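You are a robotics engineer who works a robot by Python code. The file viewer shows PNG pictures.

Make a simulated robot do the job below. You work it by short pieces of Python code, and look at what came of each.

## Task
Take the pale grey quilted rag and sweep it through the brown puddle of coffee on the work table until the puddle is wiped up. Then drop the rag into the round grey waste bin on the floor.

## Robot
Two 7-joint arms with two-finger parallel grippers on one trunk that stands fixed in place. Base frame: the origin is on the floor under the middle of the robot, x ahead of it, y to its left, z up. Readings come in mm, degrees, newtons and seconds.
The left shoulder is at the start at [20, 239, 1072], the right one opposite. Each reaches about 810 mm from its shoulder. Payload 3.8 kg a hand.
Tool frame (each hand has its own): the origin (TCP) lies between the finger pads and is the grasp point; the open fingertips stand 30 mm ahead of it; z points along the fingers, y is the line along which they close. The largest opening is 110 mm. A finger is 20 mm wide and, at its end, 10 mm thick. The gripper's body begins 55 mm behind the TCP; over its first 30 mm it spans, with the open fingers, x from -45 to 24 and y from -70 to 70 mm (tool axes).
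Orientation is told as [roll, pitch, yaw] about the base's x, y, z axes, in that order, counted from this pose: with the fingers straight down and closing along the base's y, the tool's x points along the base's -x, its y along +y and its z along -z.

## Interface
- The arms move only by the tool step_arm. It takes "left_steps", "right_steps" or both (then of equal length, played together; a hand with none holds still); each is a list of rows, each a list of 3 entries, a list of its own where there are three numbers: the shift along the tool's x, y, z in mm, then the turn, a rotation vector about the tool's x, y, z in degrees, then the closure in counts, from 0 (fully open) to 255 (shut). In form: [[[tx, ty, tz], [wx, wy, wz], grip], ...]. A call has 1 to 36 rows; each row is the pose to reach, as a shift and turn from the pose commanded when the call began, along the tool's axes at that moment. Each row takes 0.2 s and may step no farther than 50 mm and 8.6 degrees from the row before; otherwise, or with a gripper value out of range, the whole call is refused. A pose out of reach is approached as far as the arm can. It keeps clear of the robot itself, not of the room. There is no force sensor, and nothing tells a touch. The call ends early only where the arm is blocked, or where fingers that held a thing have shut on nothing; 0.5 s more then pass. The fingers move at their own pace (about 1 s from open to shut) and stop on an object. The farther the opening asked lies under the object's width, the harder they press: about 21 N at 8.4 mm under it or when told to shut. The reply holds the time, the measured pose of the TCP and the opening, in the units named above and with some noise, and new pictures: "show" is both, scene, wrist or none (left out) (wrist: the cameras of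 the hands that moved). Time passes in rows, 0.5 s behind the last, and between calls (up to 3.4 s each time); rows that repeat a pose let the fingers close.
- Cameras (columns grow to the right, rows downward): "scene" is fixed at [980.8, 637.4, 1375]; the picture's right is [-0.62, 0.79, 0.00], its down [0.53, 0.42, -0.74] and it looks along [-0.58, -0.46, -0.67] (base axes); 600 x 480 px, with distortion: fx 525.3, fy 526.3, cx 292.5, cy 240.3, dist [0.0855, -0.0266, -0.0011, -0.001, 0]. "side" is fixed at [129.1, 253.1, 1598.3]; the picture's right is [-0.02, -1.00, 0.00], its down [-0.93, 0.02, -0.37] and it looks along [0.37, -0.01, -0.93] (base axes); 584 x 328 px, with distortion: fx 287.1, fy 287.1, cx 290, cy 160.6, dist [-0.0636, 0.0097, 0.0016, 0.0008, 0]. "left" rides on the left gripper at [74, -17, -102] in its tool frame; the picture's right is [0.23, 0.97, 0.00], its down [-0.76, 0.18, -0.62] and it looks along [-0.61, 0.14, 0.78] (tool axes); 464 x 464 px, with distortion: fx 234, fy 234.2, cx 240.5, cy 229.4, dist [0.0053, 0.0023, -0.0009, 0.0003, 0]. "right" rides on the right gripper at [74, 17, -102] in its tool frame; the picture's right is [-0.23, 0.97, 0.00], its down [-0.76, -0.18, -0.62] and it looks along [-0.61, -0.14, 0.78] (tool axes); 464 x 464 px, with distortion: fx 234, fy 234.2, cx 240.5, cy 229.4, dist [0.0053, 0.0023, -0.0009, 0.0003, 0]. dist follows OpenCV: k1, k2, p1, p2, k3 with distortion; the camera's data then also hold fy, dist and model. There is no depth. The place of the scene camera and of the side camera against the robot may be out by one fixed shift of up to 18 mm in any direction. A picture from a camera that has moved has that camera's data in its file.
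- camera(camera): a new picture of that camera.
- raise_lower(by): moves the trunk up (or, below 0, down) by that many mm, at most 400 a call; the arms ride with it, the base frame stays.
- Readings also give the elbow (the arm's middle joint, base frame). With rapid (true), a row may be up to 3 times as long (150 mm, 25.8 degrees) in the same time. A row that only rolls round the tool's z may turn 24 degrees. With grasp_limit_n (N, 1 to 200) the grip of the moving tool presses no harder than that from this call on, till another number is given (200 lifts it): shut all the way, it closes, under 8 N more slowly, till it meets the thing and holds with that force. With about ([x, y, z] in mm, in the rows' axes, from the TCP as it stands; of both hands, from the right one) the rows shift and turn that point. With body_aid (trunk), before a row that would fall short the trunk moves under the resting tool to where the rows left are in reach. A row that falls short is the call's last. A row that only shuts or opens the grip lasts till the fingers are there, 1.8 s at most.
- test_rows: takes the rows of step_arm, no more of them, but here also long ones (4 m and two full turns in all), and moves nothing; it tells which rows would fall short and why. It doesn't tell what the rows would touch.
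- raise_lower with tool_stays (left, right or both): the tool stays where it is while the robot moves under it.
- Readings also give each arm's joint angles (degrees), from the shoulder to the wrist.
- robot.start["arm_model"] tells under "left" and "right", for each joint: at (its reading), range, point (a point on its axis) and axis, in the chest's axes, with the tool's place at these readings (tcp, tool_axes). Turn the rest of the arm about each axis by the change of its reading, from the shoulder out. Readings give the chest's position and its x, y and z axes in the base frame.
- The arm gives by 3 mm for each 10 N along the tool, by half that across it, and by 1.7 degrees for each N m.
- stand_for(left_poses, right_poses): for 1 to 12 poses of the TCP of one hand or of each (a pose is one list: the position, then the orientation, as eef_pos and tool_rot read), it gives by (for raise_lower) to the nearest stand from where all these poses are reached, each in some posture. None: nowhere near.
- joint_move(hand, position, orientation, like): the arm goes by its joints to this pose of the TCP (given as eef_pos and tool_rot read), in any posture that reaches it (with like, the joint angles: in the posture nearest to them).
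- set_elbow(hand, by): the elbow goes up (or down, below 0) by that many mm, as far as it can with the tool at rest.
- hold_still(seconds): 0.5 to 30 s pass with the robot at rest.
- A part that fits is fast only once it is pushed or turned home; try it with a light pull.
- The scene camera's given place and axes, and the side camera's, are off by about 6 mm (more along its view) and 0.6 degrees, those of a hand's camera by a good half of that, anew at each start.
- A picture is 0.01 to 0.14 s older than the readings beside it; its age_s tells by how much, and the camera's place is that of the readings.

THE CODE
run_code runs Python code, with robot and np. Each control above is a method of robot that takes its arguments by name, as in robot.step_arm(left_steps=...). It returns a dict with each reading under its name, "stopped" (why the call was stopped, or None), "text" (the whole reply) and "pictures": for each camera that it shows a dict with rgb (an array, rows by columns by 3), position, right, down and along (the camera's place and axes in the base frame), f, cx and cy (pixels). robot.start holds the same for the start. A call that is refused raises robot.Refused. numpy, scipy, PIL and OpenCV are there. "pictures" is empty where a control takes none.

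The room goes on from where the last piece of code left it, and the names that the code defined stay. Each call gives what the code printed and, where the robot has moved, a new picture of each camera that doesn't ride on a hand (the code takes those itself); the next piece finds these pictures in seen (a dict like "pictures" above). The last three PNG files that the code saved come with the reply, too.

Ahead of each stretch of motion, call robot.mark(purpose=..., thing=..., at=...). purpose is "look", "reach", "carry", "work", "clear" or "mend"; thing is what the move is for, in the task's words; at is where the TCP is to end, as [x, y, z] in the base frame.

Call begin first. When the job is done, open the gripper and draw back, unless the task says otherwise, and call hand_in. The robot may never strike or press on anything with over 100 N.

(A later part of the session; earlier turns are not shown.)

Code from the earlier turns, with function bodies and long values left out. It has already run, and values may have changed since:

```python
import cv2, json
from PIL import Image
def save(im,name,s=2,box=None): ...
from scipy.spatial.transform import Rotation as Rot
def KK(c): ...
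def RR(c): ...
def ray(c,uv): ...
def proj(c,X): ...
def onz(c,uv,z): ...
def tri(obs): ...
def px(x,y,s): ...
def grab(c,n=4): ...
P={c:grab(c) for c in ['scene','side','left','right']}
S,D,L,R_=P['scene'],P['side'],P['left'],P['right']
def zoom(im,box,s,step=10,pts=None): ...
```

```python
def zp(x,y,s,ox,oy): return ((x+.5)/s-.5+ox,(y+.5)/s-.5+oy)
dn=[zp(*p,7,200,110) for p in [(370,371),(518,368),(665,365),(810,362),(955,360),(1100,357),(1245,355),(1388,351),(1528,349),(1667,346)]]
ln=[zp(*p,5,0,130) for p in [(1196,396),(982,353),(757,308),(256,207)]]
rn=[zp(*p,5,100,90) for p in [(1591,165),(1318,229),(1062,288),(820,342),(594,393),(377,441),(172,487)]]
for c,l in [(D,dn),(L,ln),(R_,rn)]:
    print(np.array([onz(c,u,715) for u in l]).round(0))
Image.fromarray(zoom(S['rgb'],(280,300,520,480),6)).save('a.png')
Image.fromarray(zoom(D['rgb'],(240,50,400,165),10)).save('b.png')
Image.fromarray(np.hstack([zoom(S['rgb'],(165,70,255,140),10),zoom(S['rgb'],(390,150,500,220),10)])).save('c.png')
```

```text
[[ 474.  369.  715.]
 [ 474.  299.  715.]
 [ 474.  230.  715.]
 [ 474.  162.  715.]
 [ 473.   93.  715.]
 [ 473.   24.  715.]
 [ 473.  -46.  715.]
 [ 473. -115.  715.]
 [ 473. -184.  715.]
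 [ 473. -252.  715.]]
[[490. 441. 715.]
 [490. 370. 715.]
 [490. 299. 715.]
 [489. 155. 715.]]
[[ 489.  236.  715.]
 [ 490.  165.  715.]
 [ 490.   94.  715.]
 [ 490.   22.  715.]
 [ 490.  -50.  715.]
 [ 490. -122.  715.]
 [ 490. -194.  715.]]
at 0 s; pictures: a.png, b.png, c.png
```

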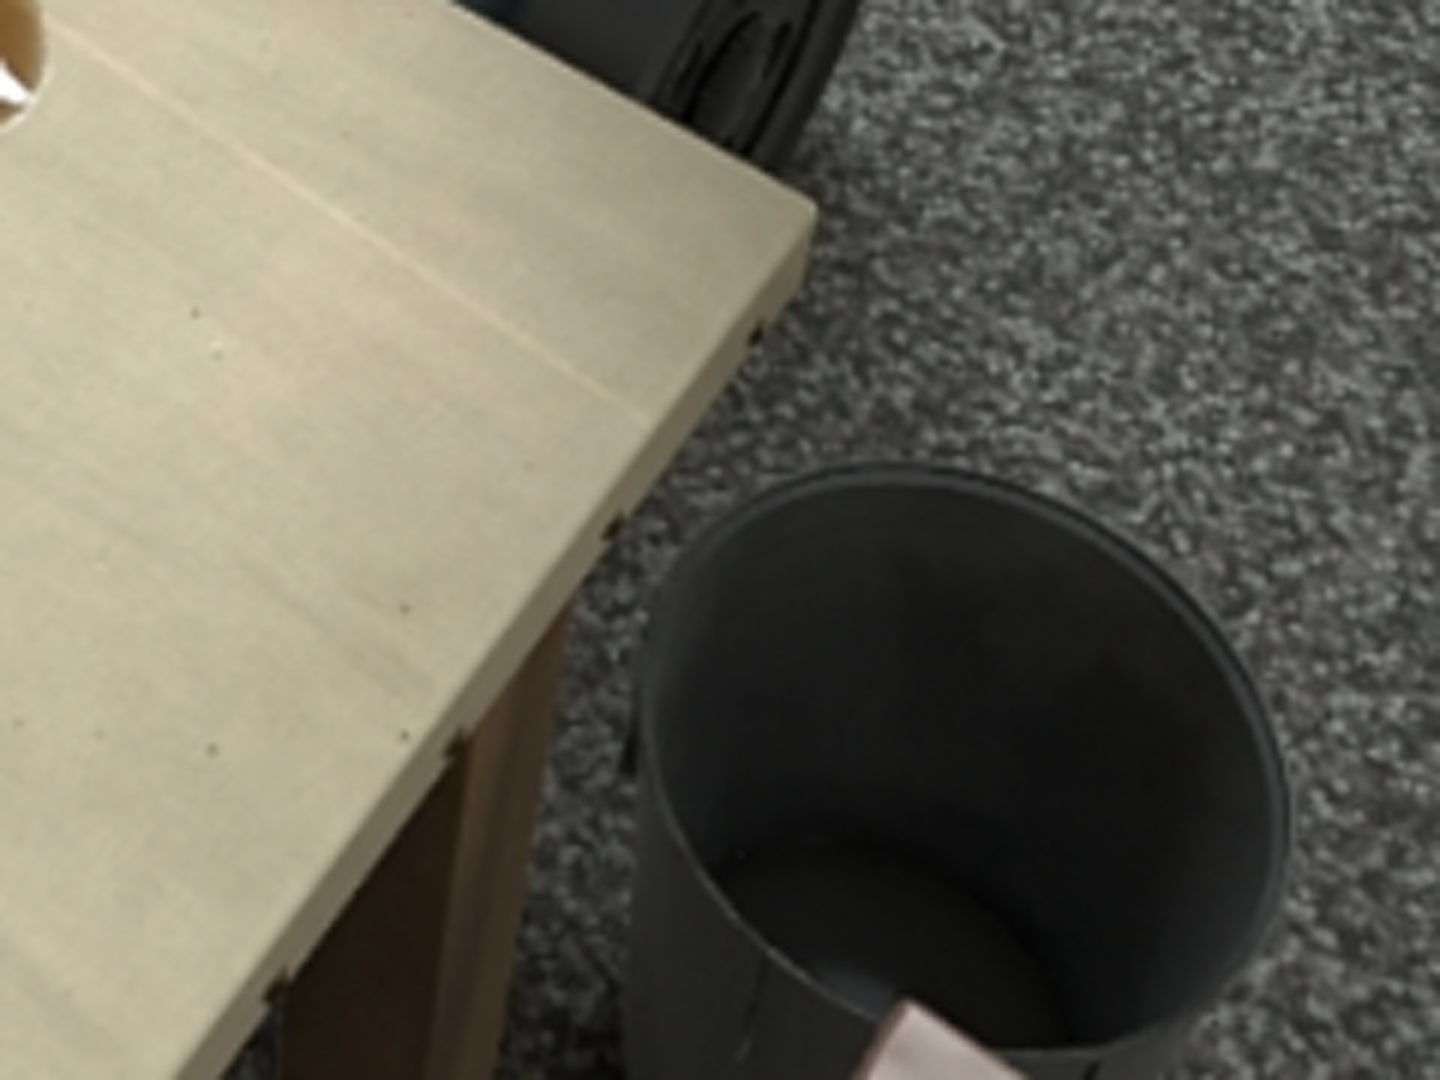

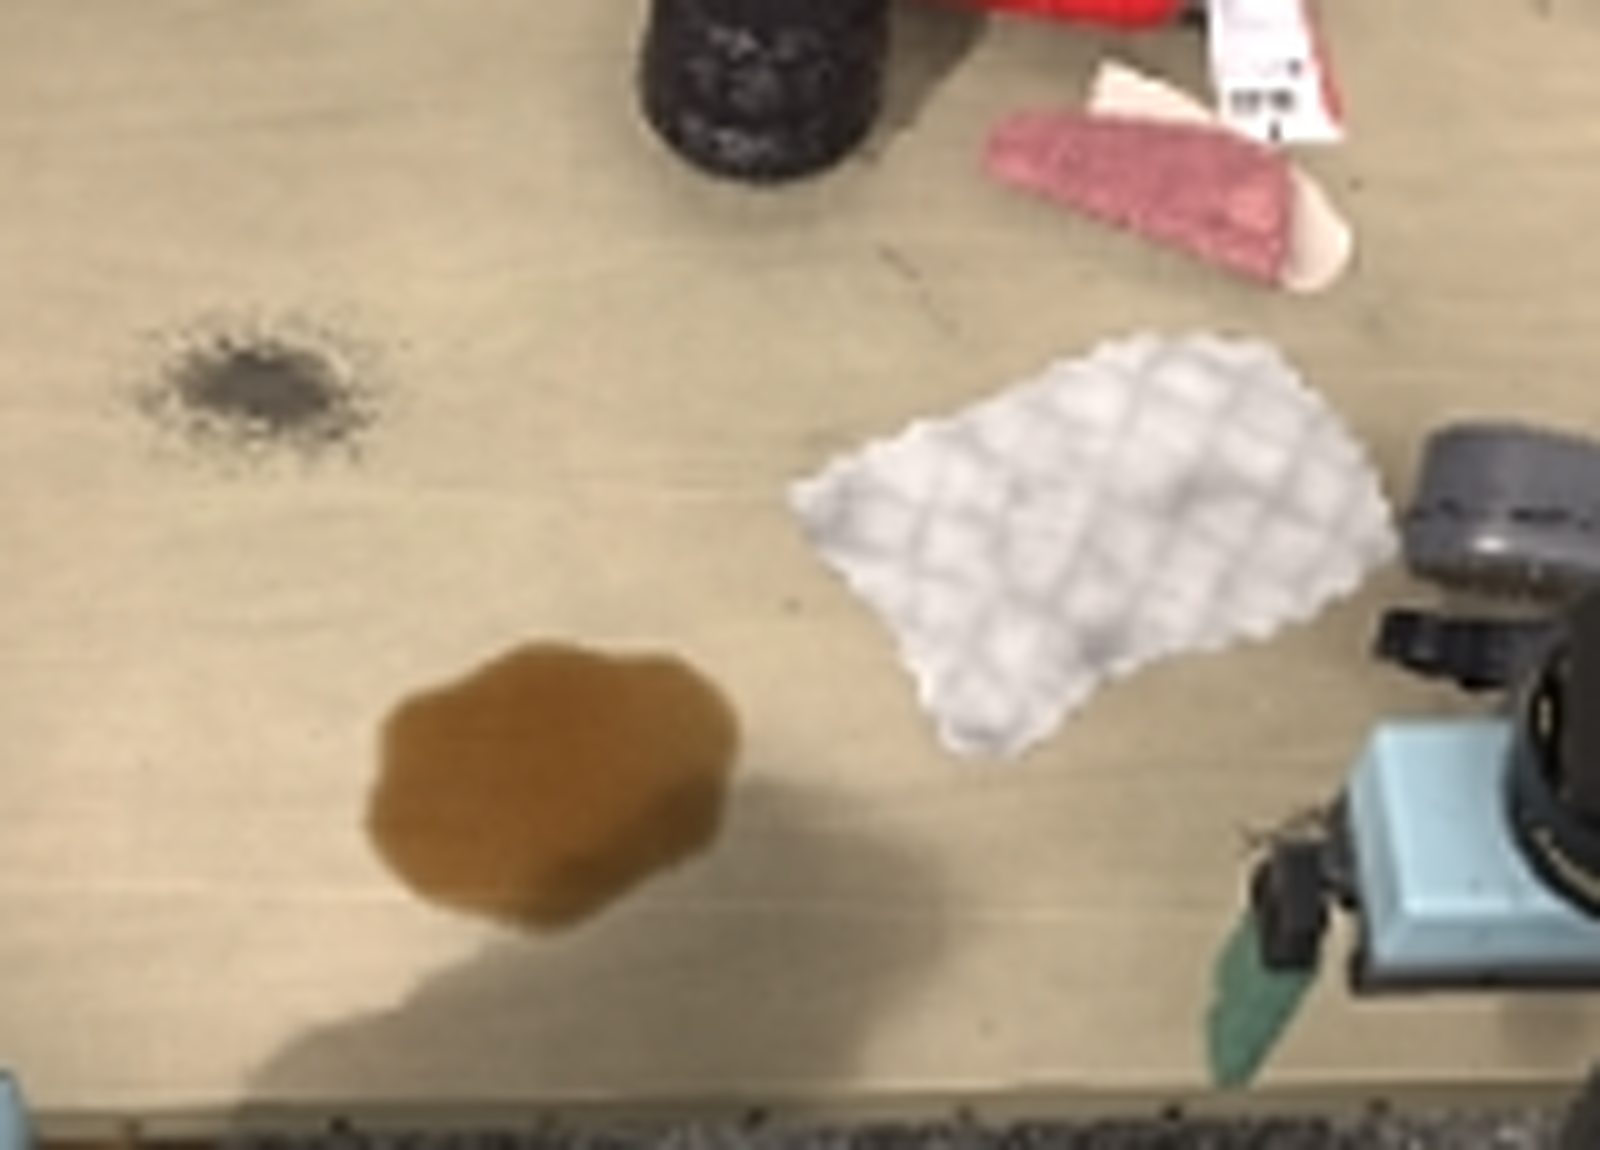

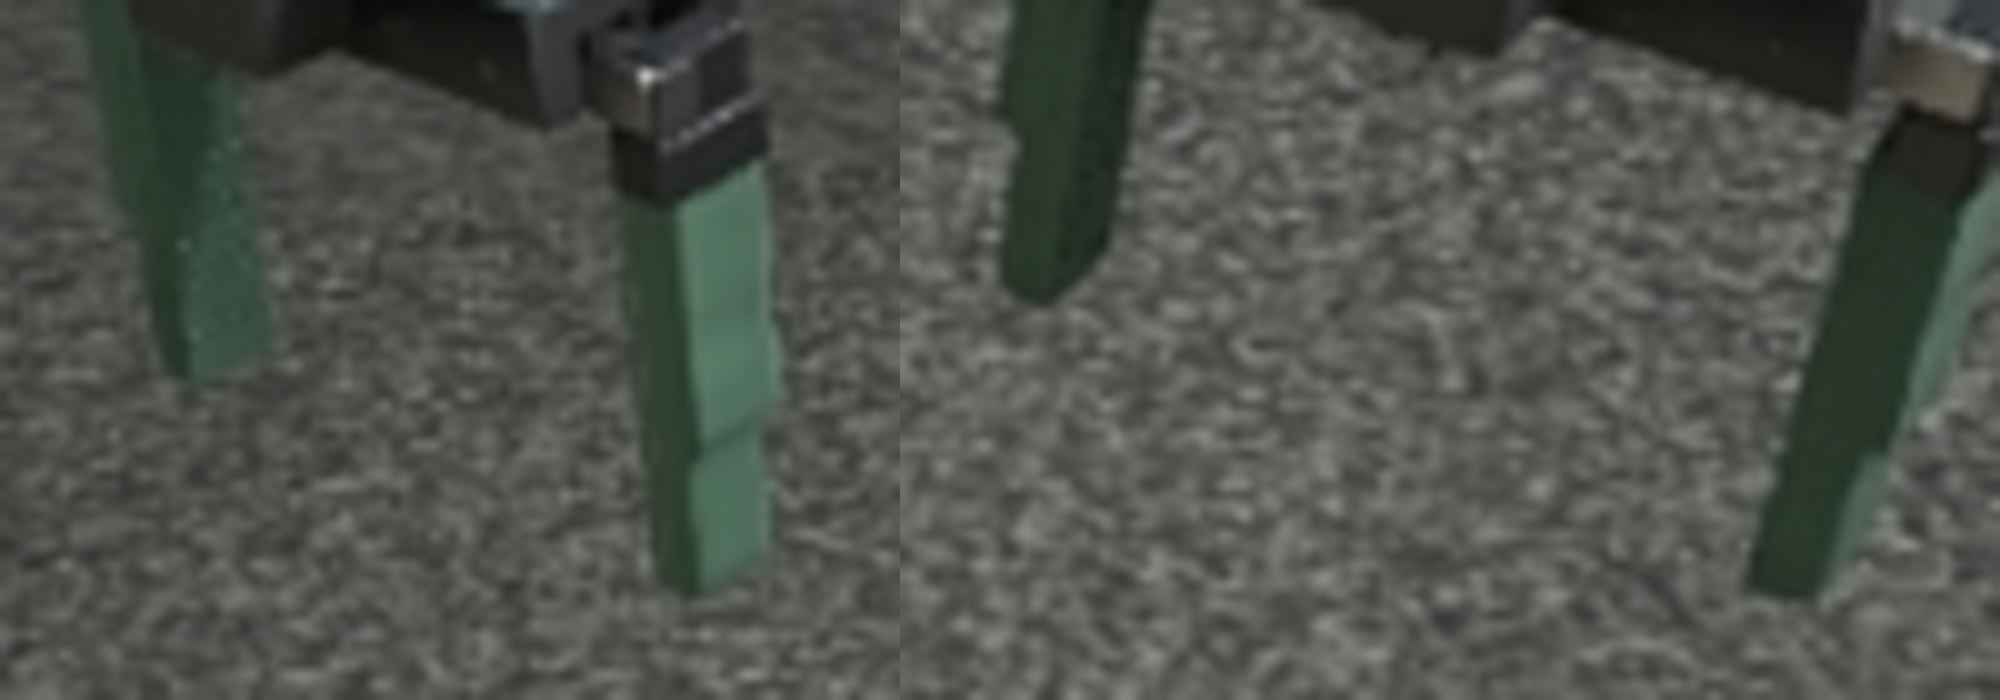

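```python
from scipy.optimize import least_squares
R0=np.diag([-1.,1,-1])
def Rtool(rpy): return Rot.from_euler('xyz',rpy,degrees=True).as_matrix()@R0
rd=robot.camera(camera='left');print(rd['text'])
pl=np.array([352.4,411.7,939.4]);pr=np.array([421.7,2.5,957.2])
names=['scene','side','left','right']
def adj(c,p):
    q=dict(c);M=RR(c);q['position']=c['position']+M.T@p[:3]
    M=Rot.from_rotvec(np.radians(p[3:6])).as_matrix()@M
    q['right'],q['down'],q['along']=M;return q
known=[('scene',zp(195,385,10,165,70),pr+[10,-55,-30]),('scene',zp(277,350,10,165,70),pr+[-10,-55,-30]),('scene',zp(700,603,10,165,70),pr+[10,64,-30]),
('scene',zp(1045-900,310,10,390,150),pl+[10,-55,-30]),('scene',zp(1108-900,250,10,390,150),pl+[-10,-55,-30]),('scene',zp(1747-900,588,10,390,150),pl+[10,55,-30]),
('side',zp(1228,1090,10,240,50),pr+[-10,59,-30]),('side',zp(355,553,7,200,110),pl+[-10,-59,-30]),
('left',zp(760,150,5,0,130),pl+[-10,-55,-30]),('left',zp(765,290,5,0,130),pl+[10,-55,-30]),('left',zp(1655,345,5,0,130),pl+[-10,55,-30]),('left',zp(1588,462,5,0,130),pl+[10,55,-30]),
('right',zp(246,546,5,100,90),pr+[-10,-55,-30]),('right',zp(310,660,5,100,90),pr+[10,-55,-30]),('right',zp(1134,355,5,100,90),pr+[-10,55,-30]),('right',zp(1134,497,5,100,90),pr+[10,55,-30])]
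for n,u,X in known: print(n,(proj(P[n],X)[0]-u).round(1))
tp=[[('scene',zp(818,207,6,280,300)),('left',zp(1286,456,5,0,130))],
[('scene',zp(970,88,5,30,220)),('right',zp(1060,392,5,100,90)),('side',zp(987,1027,10,240,50))],
[('scene',zp(742,427,5,30,220)),('right',zp(1236,774,5,100,90)),('side',zp(793,604,10,240,50))],
[('scene',px(440,828,2)),('side',zp(260,383,10,240,50))],
[('scene',zp(640,70,5,30,220)),('right',zp(752,650,5,100,90))],
[('scene',zp(634,516,5,30,220)),('side',zp(788,492,10,240,50))],
]
nails=[('side',u,i+1) for i,u in enumerate(dn) if i!=7]+[('left',u,i) for u,i in zip(ln,[0,1,2,4])]+[('right',u,i+3) for i,u in enumerate(rn)]
def res(x):
    C={n:adj(P[n],x[6*i:6*i+6]) for i,n in enumerate(names)}
    r=[]
    for i,n in enumerate(names):
        r+=list(x[6*i:6*i+3]/(10 if i<2 else 2.5))+list(x[6*i+3:6*i+6]/(.45 if i<2 else .3))
    for n,u,X in known: r+=list((proj(C[n],X)[0]-u)/(1 if n in names[:2] else 1.5))
    z=x[24];nx,ny,nz,sp,sx=x[25:30]
    for n,u,i in nails: r+=list((proj(C[n],[nx+sx*i,ny-sp*i,nz])[0]-u)/.5)
    for k,t in enumerate(tp):
        for n,u in t: r+=list((proj(C[n],[x[30+2*k],x[31+2*k],z])[0]-u)/(.4 if k in(1,2) else 1))
    return np.array(r)
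x0=np.r_[np.zeros(24),738,489,440,715,71,0,np.ravel([onz(P[t[0][0]],t[0][1],738)[:2] for t in tp])]
sol=least_squares(res,x0);x=sol.x;sd=np.sqrt(np.diag(np.linalg.inv(sol.jac.T@sol.jac)))
print(x[:24].reshape(4,6).round(2),x[24:].round(1),sd[24],sol.cost*2,len(sol.fun))
CAL={n:x[6*i:6*i+6].copy() for i,n in enumerate(names)}
C={n:adj(P[n],CAL[n]) for n in names};ZT=x[24]
def top(c,z,xr=(470,850),yr=(-120,480),s=2):
    xs=np.arange(xr[1],xr[0],-1/s);ys=np.arange(yr[1],yr[0],-1/s)
    X,Y=np.meshgrid(xs,ys,indexing='ij')
    W=(np.c_[X.ravel(),Y.ravel(),np.full(X.size,z)]-c['position'])@RR(c).T
    a=W[:,0]/W[:,2];b=W[:,1]/W[:,2];r2=a*a+b*b;k1,k2,p1,p2,_=c['dist'];g=1+k1*r2+k2*r2*r2
    u=(a*g+2*p1*a*b+p2*(r2+2*a*a))*c['f']+c['cx'];v=(b*g+p1*(r2+2*b*b)+2*p2*a*b)*c['fy']+c['cy']
    u[W[:,2]<=0]=-1
    return cv2.remap(c['rgb'],u.reshape(X.shape).astype('f'),v.reshape(X.shape).astype('f'),cv2.INTER_CUBIC)
def grid(o,xr=(470,850),yr=(-120,480),s=2):
    o=o.copy()
    for gx in range(-1000,1500,50):
        if xr[0]<gx<xr[1]:
            cv2.line(o,(0,int((xr[1]-gx)*s)),(o.shape[1],int((xr[1]-gx)*s)),(0,90,255),1);cv2.putText(o,str(gx),(2,int((xr[1]-gx)*s)-2),0,.45,(255,0,0),1)
    for gy in range(-1000,1500,50):
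        if yr[0]<gy<yr[1]:
            cv2.line(o,(int((yr[1]-gy)*s),0),(int((yr[1]-gy)*s),o.shape[0]),(0,90,255),1);cv2.putText(o,str(gy),(int((yr[1]-gy)*s)+2,12),0,.45,(255,0,0),1)
    return o
Image.fromarray(grid(top(C['scene'],ZT))).save('a.png');Image.fromarray(grid(top(C['side'],ZT))).save('b.png')
Image.fromarray(zoom(L['rgb'],(220,0,340,125),7)).save('c.png')
```

```text
taken
scene [-6.9 -8.4]
scene [-6.8 -9.1]
scene [-7.9 -8.4]
scene [-5.3 -6.6]
scene [-5.  -6.6]
scene [-6.9 -6.8]
side [ 0.2 -5.8]
side [-2.  -5.2]
left [ 0.6 -0.7]
left [-0.4  1.2]
left [-4.2 -2.1]
left [-3.7 -1.3]
right [ 7.1 -3.2]
right [ 7.  -1.8]
right [ 3.9 -2.4]
right [ 3.7 -0.9]
[[ -6.38  -7.2   -7.75  -0.24   0.34  -0.31]
 [ -2.54 -12.61  -3.42  -0.04  -0.03   0.17]
 [ -1.18  -1.21   2.57   0.19  -0.02   0.23]
 [  2.67  -1.22   2.13  -0.21  -0.22  -0.11]] [ 7.479e+02  4.839e+02  4.392e+02  7.259e+02  6.890e+01  1.000e-01
  4.853e+02  4.684e+02  5.050e+02  8.850e+01  6.659e+02  1.435e+02
  7.608e+02  3.278e+02  5.719e+02 -1.320e+01  7.107e+02  1.438e+02] 1.1460342669279706 27.179877831946804 124
at 0 s; pictures: a.png, b.png, c.png
```

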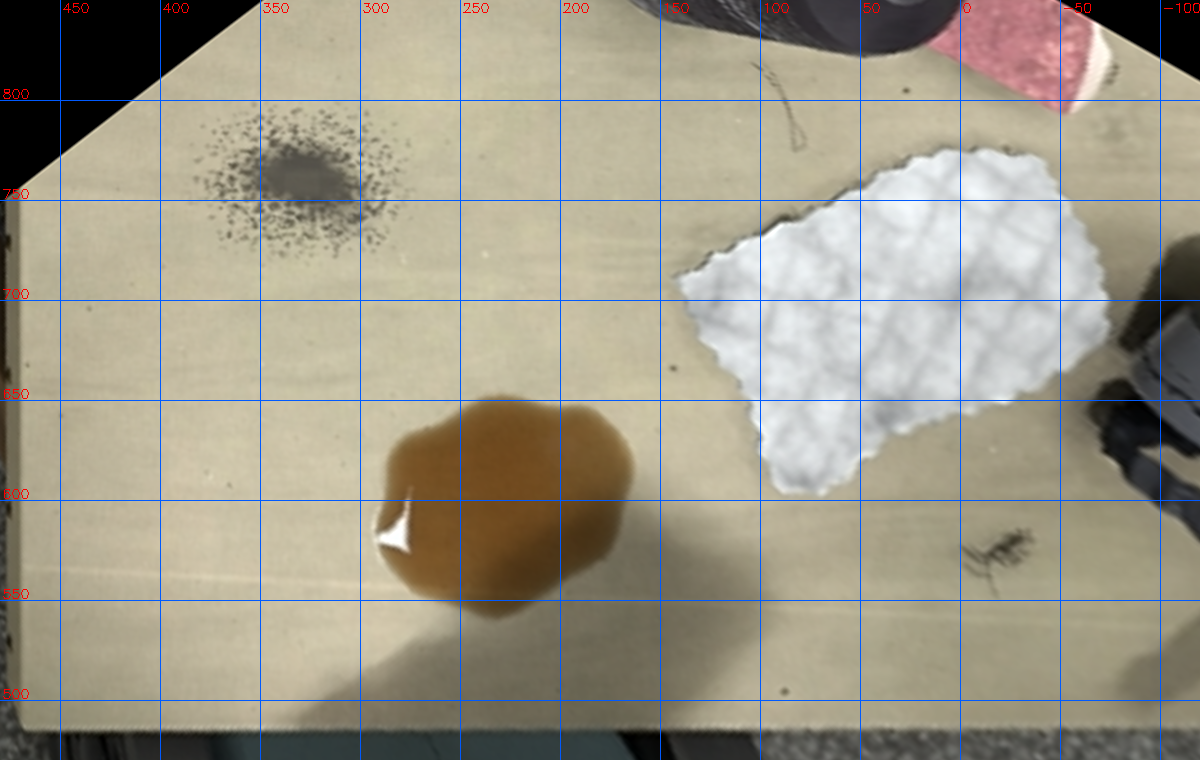

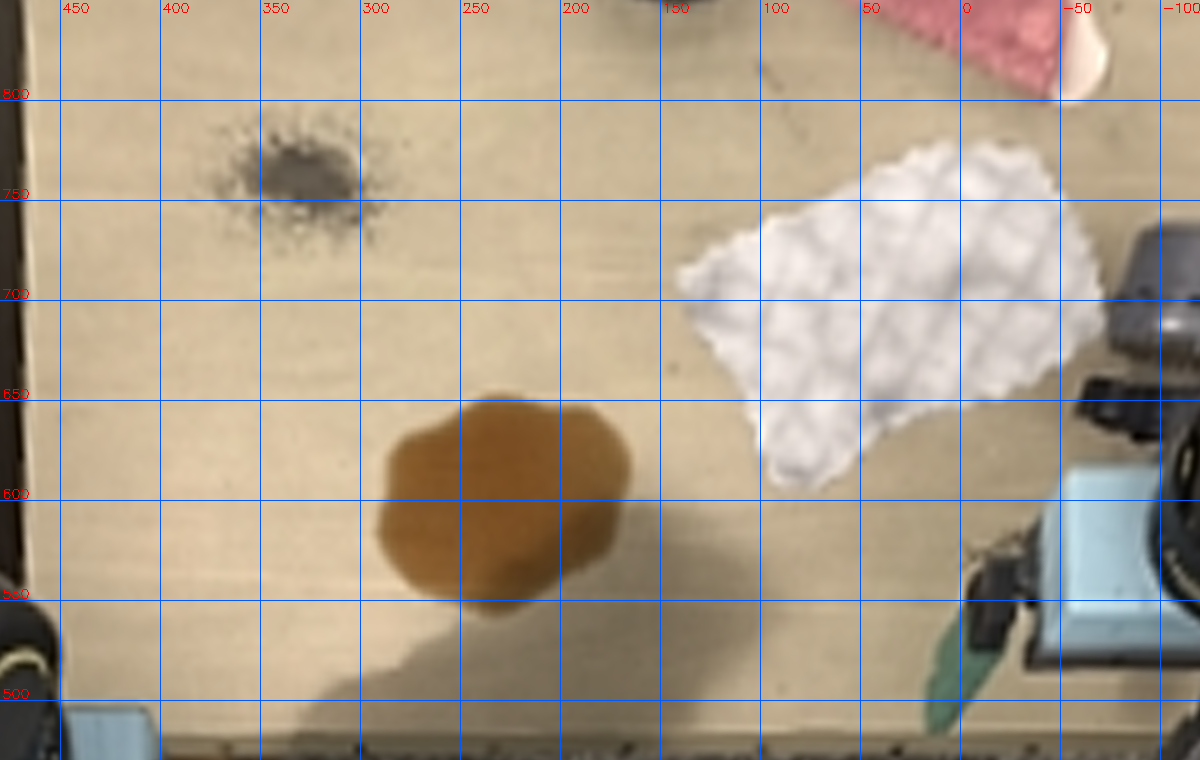

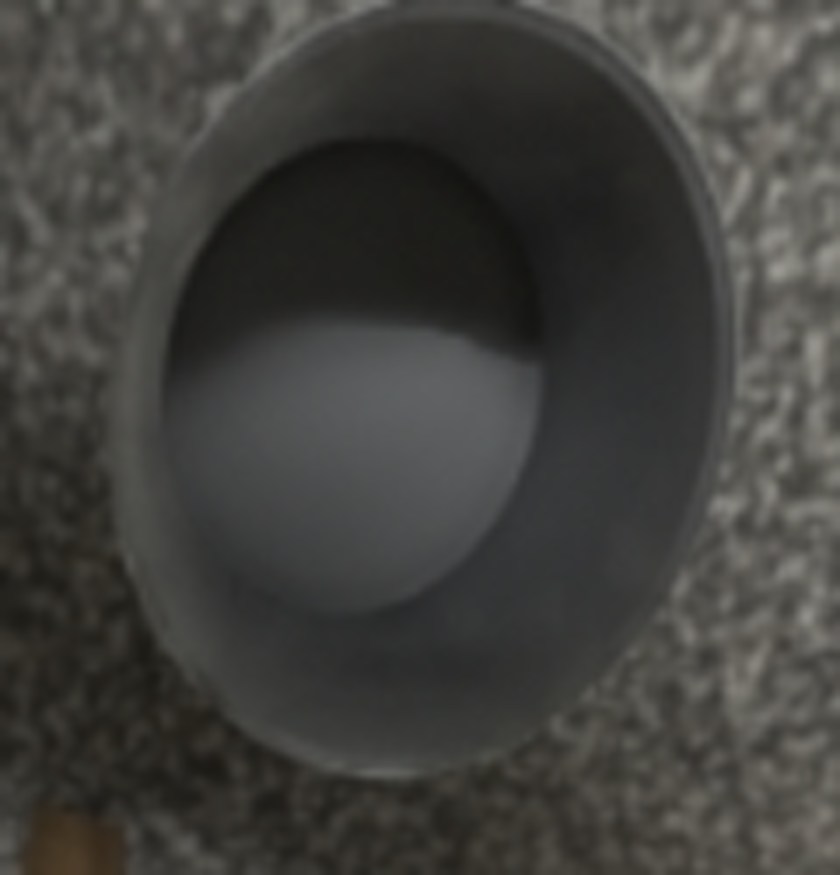

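```python
rim=[('scene',zp(*p,6,280,300)) for p in [(900,462),(1100,535),(1230,675),(1292,820),(1240,970),(1100,1054),(760,950),(670,820),(642,680),(700,535),(790,478)]]+\
[('left',zp(*p,7,220,0)) for p in [(380,780),(200,700),(115,500),(135,260),(250,75),(600,40),(700,160),(738,340),(690,570),(550,730)]]+\
[('side',zp(*p,7,200,110)) for p in [(260,712),(120,780),(70,910),(120,1030),(240,1082),(370,1020),(425,880),(380,770)]]
def rr(p): return [np.linalg.norm(onz(C[n],u,p[2])[:2]-p[:2])-p[3] for n,u in rim]
s=least_squares(rr,[330,500,300,110]);print('bin',s.x.round(1),np.abs(s.fun).max());BIN=s.x
from scipy.spatial.transform import Slerp
def Rt(tilt,yaw): return Rtool([0,-tilt,yaw])
print(Rt(35,0).round(2))
cur={'left':(np.array([352.4,411.7,939.5]),Rt(0,0)),'right':(np.array([421.7,2.0,957.4]),Rt(0,0))}
def row(p,R,g,base):
    p0,Rb=base
    return [(Rb.T@(np.array(p)-p0)).round(2).tolist(),np.degrees(Rot.from_matrix(Rb.T@R).as_rotvec()).round(3).tolist(),int(round(g))]
def tcp_for(xy,R,h):
    # lowest edge of the fingertips at xy, h above the table
    return np.array([xy[0],xy[1],ZT+h])-R@np.array([10,0,30])
for tilt in [25,30,35,40]:
  for yaw in [-10,0,10,20]:
    R=Rt(tilt,yaw);p=tcp_for((682,50),R,0)
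    t=robot.test_rows(left_steps=[row([520,260,900],Rt(tilt*.6,yaw*.6),100,cur['left']),row(p+[0,0,60],R,100,cur['left']),row(p,R,100,cur['left'])])
    print(tilt,yaw,p.round(),t['text'])
```

```text
bin [300.2 503.3 266.9 118.1] 4.270359875948316
[[-0.82  0.    0.57]
 [ 0.    1.    0.  ]
 [-0.57  0.   -0.82]]
25 -10 [678.  51. 779.] every row is in reach
25 0 [678.  50. 779.] every row is in reach
25 10 [678.  49. 779.] left hand would fall short: row 3 (row 3: the arm would meet the other arm; short by 15.0 mm and 0.0 degrees; the last pose is in reach with the trunk moved by -50.0 mm; with body_aid the robot looks for a place from which the rows are in reach)
25 20 [679.  49. 779.] left hand would fall short: row 2, 3 (row 2: the arm would meet the other arm; short by 4.0 mm and 0.0 degrees; the last pose is in reach with the trunk moved by -100.0 mm; with body_aid the robot looks for a place from which the rows are in reach)
30 -10 [676.  51. 779.] every row is in reach
30 0 [676.  50. 779.] every row is in reach
30 10 [676.  49. 779.] every row is in reach
30 20 [676.  48. 779.] left hand would fall short: row 3 (row 3: the arm would meet the other arm; short by 30.0 mm and 0.0 degrees; the last pose is in reach with the trunk moved by -50.0 mm; with body_aid the robot looks for a place from which the rows are in reach)
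35 -10 [673.  52. 778.] every row is in reach
35 0 [673.  50. 778.] every row is in reach
35 10 [673.  48. 778.] every row is in reach
35 20 [674.  47. 778.] every row is in reach
40 -10 [671.  52. 777.] every row is in reach
40 0 [670.  50. 777.] every row is in reach
40 10 [671.  48. 777.] every row is in reach
40 20 [671.  46. 777.] left hand would fall short: row 3 (row 3: the arm would meet the other arm; short by 10.0 mm and 0.0 degrees; the last pose is in reach with the trunk moved by -50.0 mm; with body_aid the robot looks for a place from which the rows are in reach)
at 0 s; pictures: scene, side
```

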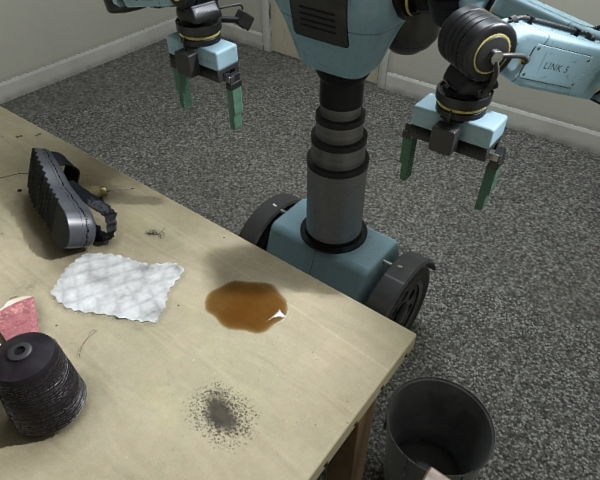

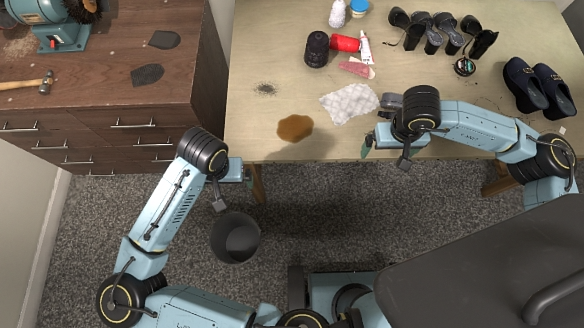

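```python
from scipy.interpolate import CubicSpline, PchipInterpolator
def gcount(w): return 255*(1-w/110)
def bez(ps,t):
    ps=[np.array(p,float) for p in ps]
    while len(ps)>1: ps=[a*(1-t)+b*t for a,b in zip(ps[:-1],ps[1:])]
    return ps[0]
def ease(t): return t*t*(3-2*t)
def path(ctrl,Ra,Rb,ga,gb,n):
    sl=Slerp([0,1],Rot.from_matrix([Ra,Rb]));o=[]
    for i in range(1,n+1):
        t=ease(i/n);o.append((bez(ctrl,t),sl(t).as_matrix(),ga+(gb-ga)*t))
    return o
def rows(ps,h='left'): return [row(p,R,g,cur[h]) for p,R,g in ps]
for tilt in [15,20,25,30]:
  for yaw in [-10,-5,0,5,10]:
    R=Rt(tilt,yaw);p=tcp_for((688,40),R,0)
    ps=path([cur['left'][0],[560,330,930],p+[0,20,130],p+[0,0,45]],cur['left'][1],R,0,gcount(70),18)+[(p+[0,0,-2],R,gcount(70))]
    print(tilt,yaw,p.round(),robot.test_rows(left_steps=rows(ps))['text'][:150])
```

```text
15 -10 [690.  40. 779.] left hand would fall short: row 13, 14, 15, 16, 17, 18, 19 (row 13: the arm is stretched; short by 28.0 mm and 1.0 degrees; no clear posture reaches t
15 -5 [690.  40. 779.] left hand would fall short: row 13, 14, 15, 16, 17, 18, 19 (row 13: the arm is stretched; short by 28.0 mm and 1.0 degrees; no clear posture reaches t
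15 0 [690.  40. 779.] left hand would fall short: row 13, 14, 15, 16, 17, 18, 19 (row 13: the arm is stretched; short by 30.0 mm and 1.0 degrees; no clear posture reaches t
15 5 [690.  40. 779.] left hand would fall short: row 13, 14, 15, 16, 17, 18, 19 (row 13: the arm is stretched; short by 30.0 mm and 1.0 degrees; no clear posture reaches t
15 10 [690.  40. 779.] left hand would fall short: row 12, 13, 14, 15, 16, 17, 18, 19 (row 12: the arm is stretched; short by 4.0 mm and 0.0 degrees; no clear posture reache
20 -10 [687.  40. 780.] left hand would fall short: row 14, 15, 16, 17, 18, 19 (row 14: the arm is stretched; short by 17.0 mm and 1.0 degrees; no clear posture reaches the l
20 -5 [687.  40. 780.] left hand would fall short: row 14, 15, 16, 17, 18, 19 (row 14: the arm is stretched; short by 17.0 mm and 1.0 degrees; no clear posture reaches the l
20 0 [687.  40. 780.] left hand would fall short: row 14, 15, 16, 17, 18, 19 (row 14: the arm is stretched; short by 20.0 mm and 1.0 degrees; no clear posture reaches the l
20 5 [687.  40. 780.] left hand would fall short: row 14, 15, 16, 17, 18, 19 (row 14: the arm is stretched; short by 23.0 mm and 1.0 degrees; no clear posture reaches the l
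20 10 [687.  40. 780.] left hand would fall short: row 13, 14, 15, 16, 17, 18, 19 (row 13: the arm is stretched; short by 6.0 mm and 0.0 degrees; no clear posture reaches th
25 -10 [684.  41. 779.] left hand would fall short: row 19 (row 19: the arm is stretched; short by 12.0 mm and 0.0 degrees; the last pose is in reach with the trunk moved by 
25 -5 [684.  40. 779.] left hand would fall short: row 19 (row 19: the arm is stretched; short by 19.0 mm and 0.0 degrees; the last pose is in reach with the trunk moved by 
25 0 [684.  40. 779.] left hand would fall short: row 19 (row 19: the arm is stretched; short by 31.0 mm and 0.0 degrees; the last pose is in reach with the trunk moved by 
25 5 [684.  40. 779.] left hand would fall short: row 19 (row 19: the arm is stretched; short by 47.0 mm and 0.0 degrees; the last pose is in reach with the trunk moved by 
25 10 [684.  39. 779.] left hand would fall short: row 15, 16, 17, 18, 19 (row 15: the arm is stretched; short by 5.0 mm and 0.0 degrees; the last pose is in reach with the 
30 -10 [682.  41. 779.] every row is in reach
30 -5 [682.  41. 779.] every row is in reach
30 0 [682.  40. 779.] every row is in reach
30 5 [682.  39. 779.] every row is in reach
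30 10 [682.  39. 779.] left hand would fall short: row 19 (row 19: the arm would meet the other arm; short by 12.0 mm and 0.0 degrees; the last pose is in reach with the tru
at 0 s; pictures: scene, side
```

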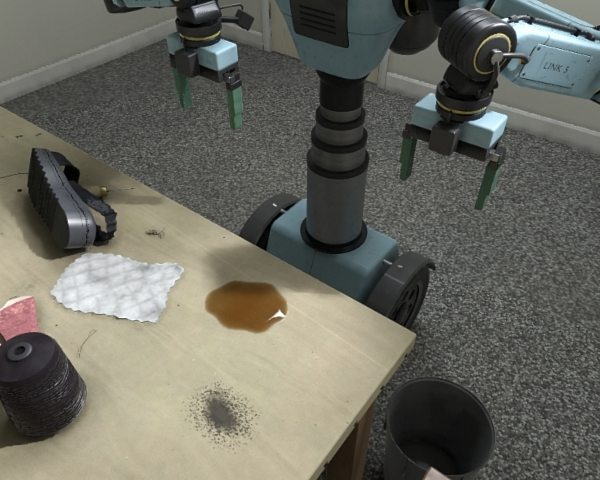

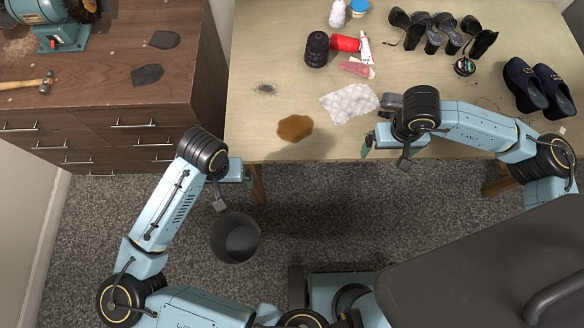

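```python
def go(ps,h='left',**kw):
    r=robot.step_arm(**{h+'_steps':rows(ps,h)},**kw)
    cur[h]=(np.array(ps[-1][0],float),ps[-1][1])
    print(r['text']);print('aim',cur[h][0].round(1),'stopped',r['stopped'])
    return r
RG=Rt(32,0);PG=tcp_for((686,42),RG,0);hov=PG+[0,0,40]
ps=path([cur['left'][0],[560,330,930],PG+[0,20,130],hov],cur['left'][1],RG,0,gcount(70),18)
t=robot.test_rows(left_steps=rows(ps+[(PG+[0,0,-3],RG,90)]))['text'];print(t)
if t.startswith('every'):
    robot.mark(purpose='reach',thing='pale grey quilted rag',at=PG.round().tolist())
    r=go(ps)
    P1={c:grab(c,3) for c in names}
    save(P1['left']['rgb'],'a.png',3);save(P1['scene']['rgb'],'b.png',4,(20,120,320,360));save(P1['right']['rgb'],'c.png',2)
```

```text
every row is in reach
Traceback (most recent call last):
  File "code8", line 11, in <module>
    r=go(ps)
  File "code8", line 2, in go
    r=robot.step_arm(**{h+'_steps':rows(ps,h)},**kw)
Refused: row 7 steps farther than a row can; nothing moved
at 0 s; pictures: scene, side
```

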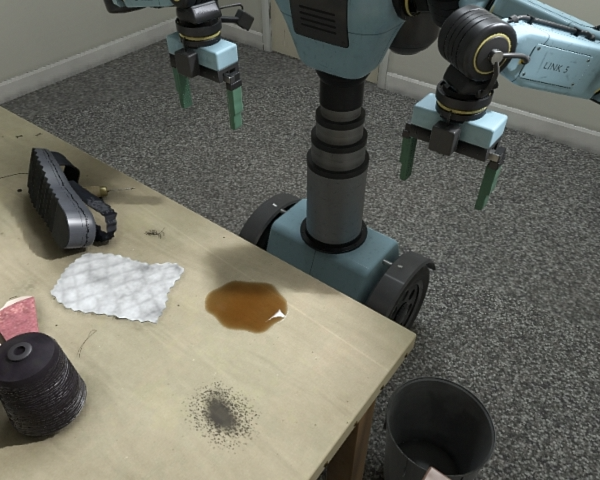

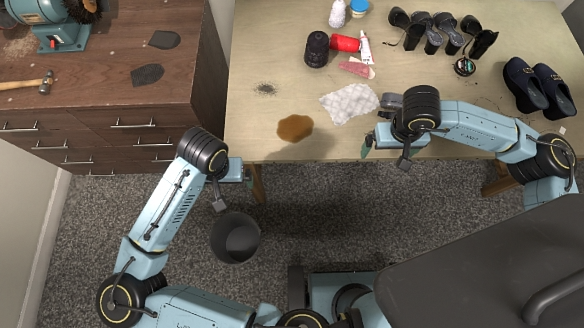

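```python
def maxstep(ps): return np.linalg.norm(np.diff([cur['left'][0]]+[p[0] for p in ps],axis=0),axis=1).max()
ps=path([cur['left'][0],[560,330,930],PG+[0,20,130],hov],cur['left'][1],RG,0,gcount(70),21)
t=robot.test_rows(left_steps=rows(ps+[(PG+[0,0,-3],RG,90)]))['text'];print(t,maxstep(ps))
if t.startswith('every'):
    robot.mark(purpose='reach',thing='pale grey quilted rag',at=PG.round().tolist())
    r=go(ps)
    P1={c:grab(c,3) for c in names}
    save(P1['left']['rgb'],'a.png',3);save(P1['scene']['rgb'],'b.png',4,(20,120,320,360));save(P1['right']['rgb'],'c.png',2)
```

```text
every row is in reach 44.05499295355376
clock: 4.7
left_eef_pos: [679.5, 42.3, 818.5]
left_tool_rot: [-0.1, -31.7, 0.3]
left_grip_width: 72.1
left_joint angles: [72.9, -0.4, -68.6, 42.0, 41.7, -66.8, 43.4]
left_elbow: [329.1, 213.1, 986.0]
right_eef_pos: [421.7, 3.5, 957.2]
right_tool_rot: [0.0, 0.0, 0.1]
right_grip_width: 110.0
right_joint angles: [88.7, 11.7, -75.0, 91.8, -90.9, 104.8, -100.2]
right_elbow: [345.4, -276.0, 1074.6]
left joints allow a turn about the tool's z of: [220.0, -140.0]
trunk travel left (down, up): [-169.0, 401.0]
chest position: [-0.6, 0.1, 1071.5]
chest axes: [[1.0, 0.0, 0.0], [0.0, 1.0, 0.0], [0.0, 0.0, 1.0]]
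aim [678.6  42.  818.6] stopped None
at 5 s; pictures: scene, side, a.png, b.png, c.png
```

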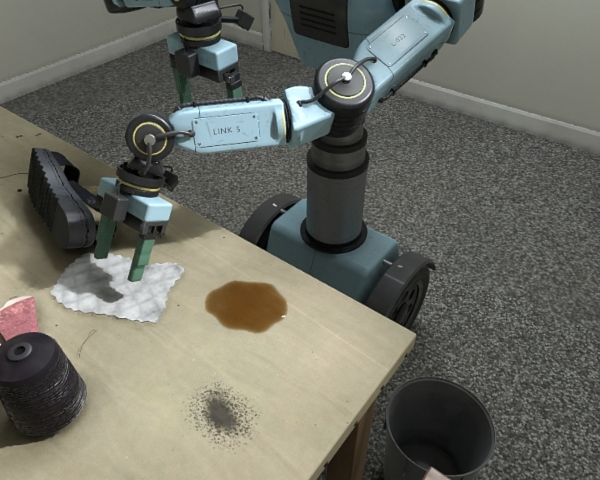

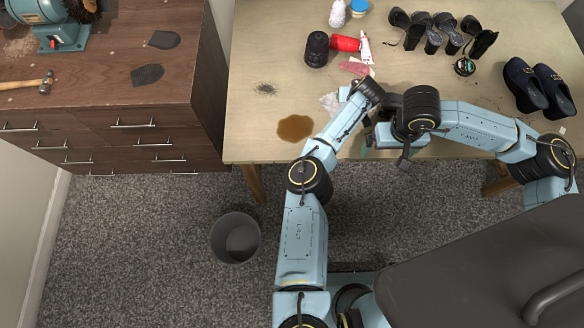

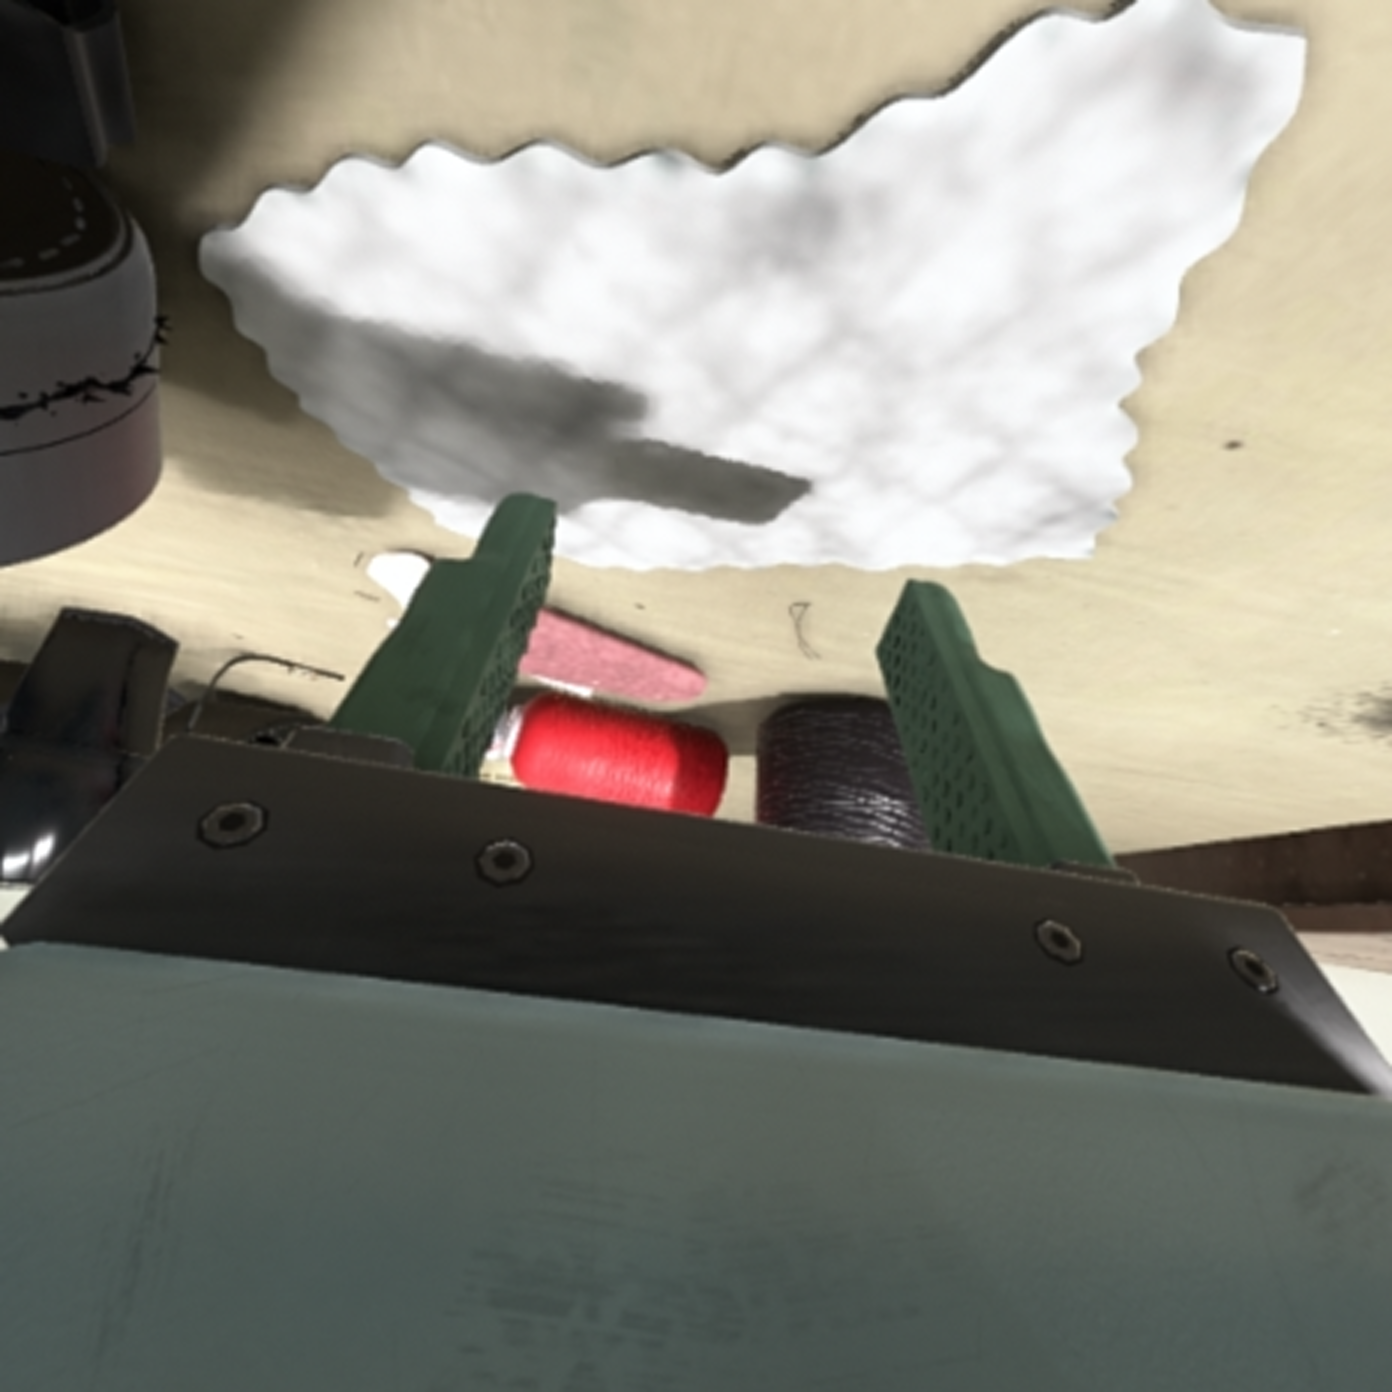

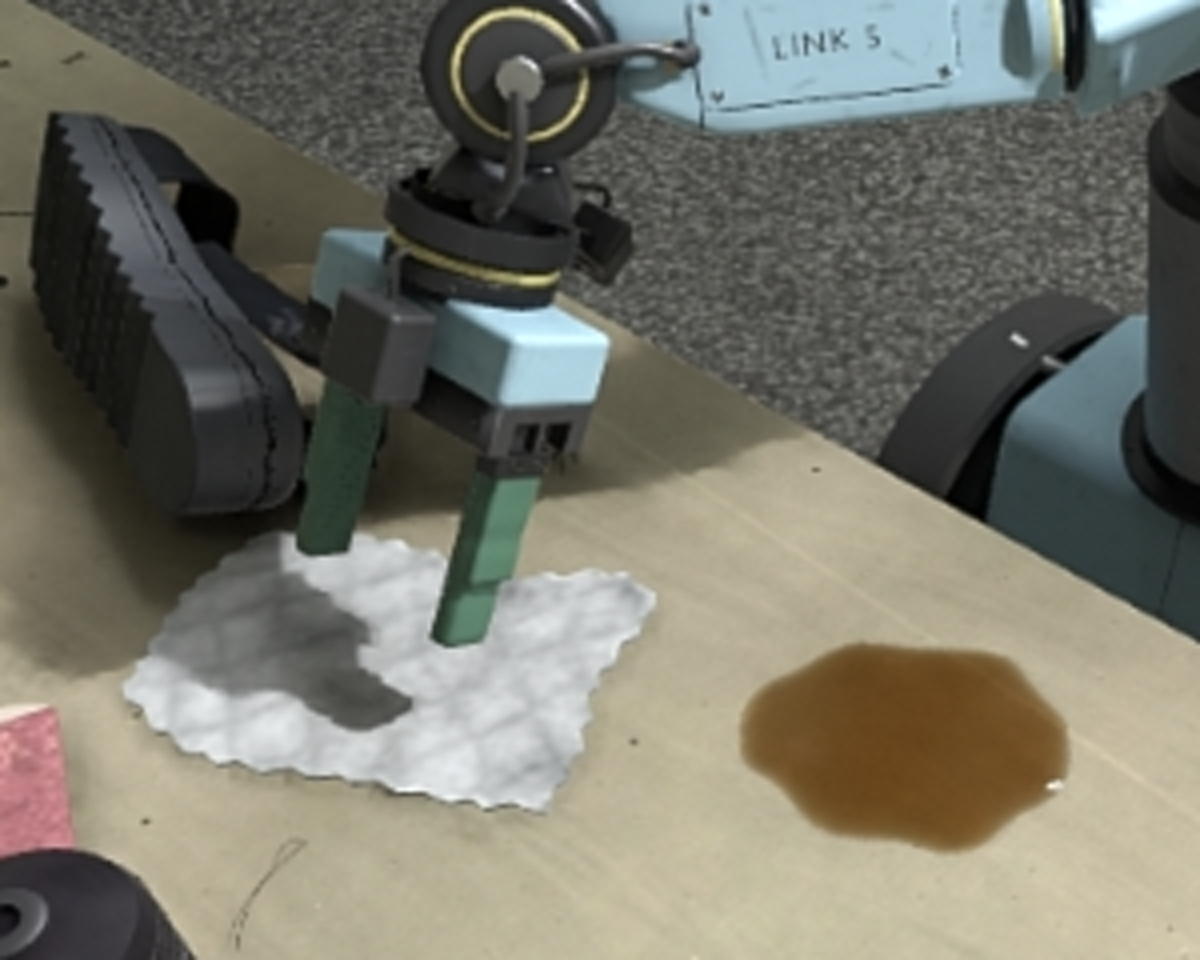

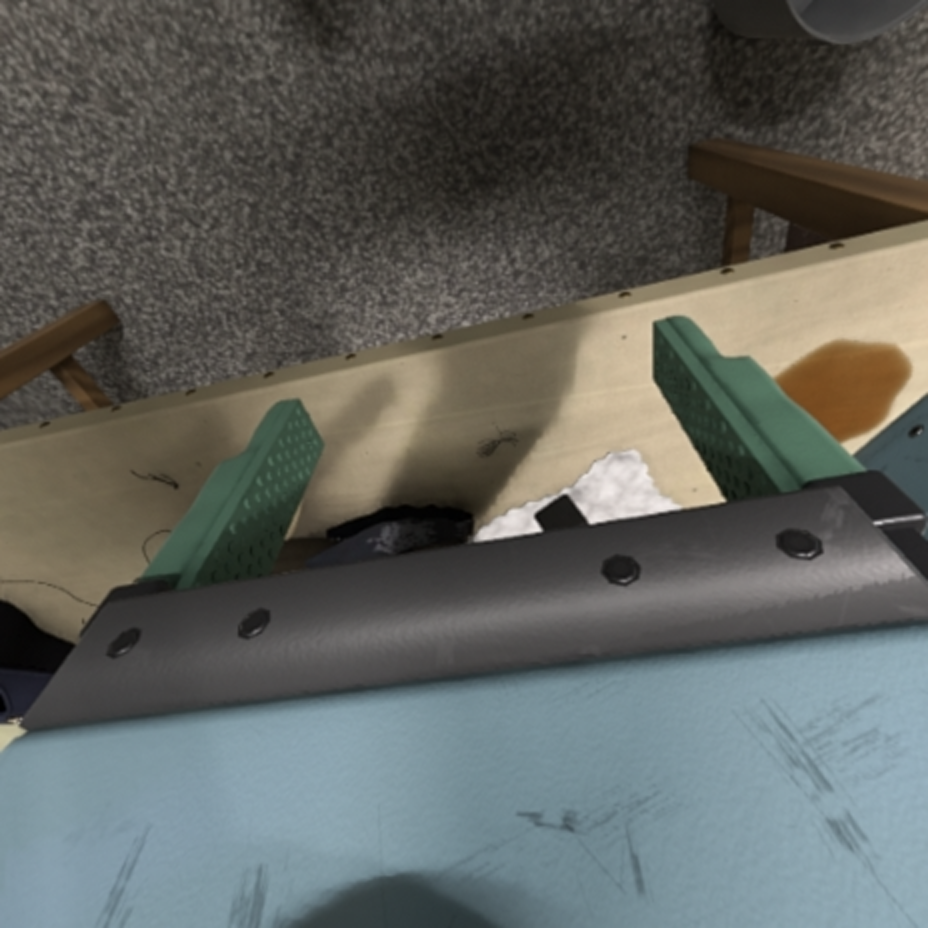

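```python
C1={n:adj(P1[n],CAL[n]) for n in names}
print('dot',tri([(C1['left'],px(1232,444,3)),(C1['scene'],zp(633,742,4,20,120))]))
print('dot2',tri([(C1['left'],px(640,606,3)),(C1['scene'],zp(146,821,4,20,120))]))
print('loop',tri([(C1['left'],px(800,603,3)),(C1['scene'],zp(298,840,4,20,120))]))
print('ragcorner',tri([(C1['left'],px(1306,37,3)),(C1['scene'],zp(656,596,4,20,120))]))
print('ragcorner2',tri([(C1['left'],px(1093,557,3)),(C1['scene'],zp(546,811,4,20,120))]))
print('ragcorner3',tri([(C1['left'],px(200,245,3)),(C['scene'],zp(272,167,5,30,220))]))
Rm=Rtool(r['left_tool_rot']);pm=np.array(r['left_eef_pos'])
for q,u in [([10,-36,30],(349,551)),([-10,-36,30],(310,556)),([-10,45,30],(446,647)),([10,45,30],(484,641))]:
    print((proj(C1['scene'],pm+Rm@q)[0]-zp(*u,4,20,120)).round(1))
for q,u in [([10,-36,30],(556,503)),([10,36,30],(909,578)),([-10,36,30],(876,652))]:
    print((proj(C1['left'],pm+Rm@q)[0]-px(*u,3)).round(1))
kw=dict(xr=(580,830),yr=(-100,180),s=3)
Image.fromarray(np.hstack([grid(top(C1['left'],ZT+3,**kw),**kw),grid(top(C['scene'],ZT+3,**kw),**kw)])).save('a.png')
```

```text
dot (array([667.5, 143.8, 748.9]), [0.9, 0.9])
dot2 (array([804.8,  26.8, 748.4]), [0.6, 0.6])
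loop (array([776.3,  80.3, 748.9]), [0.5, 0.5])
ragcorner (array([606.6,  92.2, 750.4]), [0.7, 0.7])
ragcorner2 (array([712.3, 144.9, 751.1]), [1.0, 1.0])
ragcorner3 (array([684.9, -70.5, 750.8]), [0.8, 0.8])
[-0.7  0. ]
[-1.5 -0.1]
[-2.1 -0.3]
[-1.3 -0.5]
[1.1 0.4]
[-0.9  0.5]
[-1.4  1.1]
at 5 s; pictures: a.png
```

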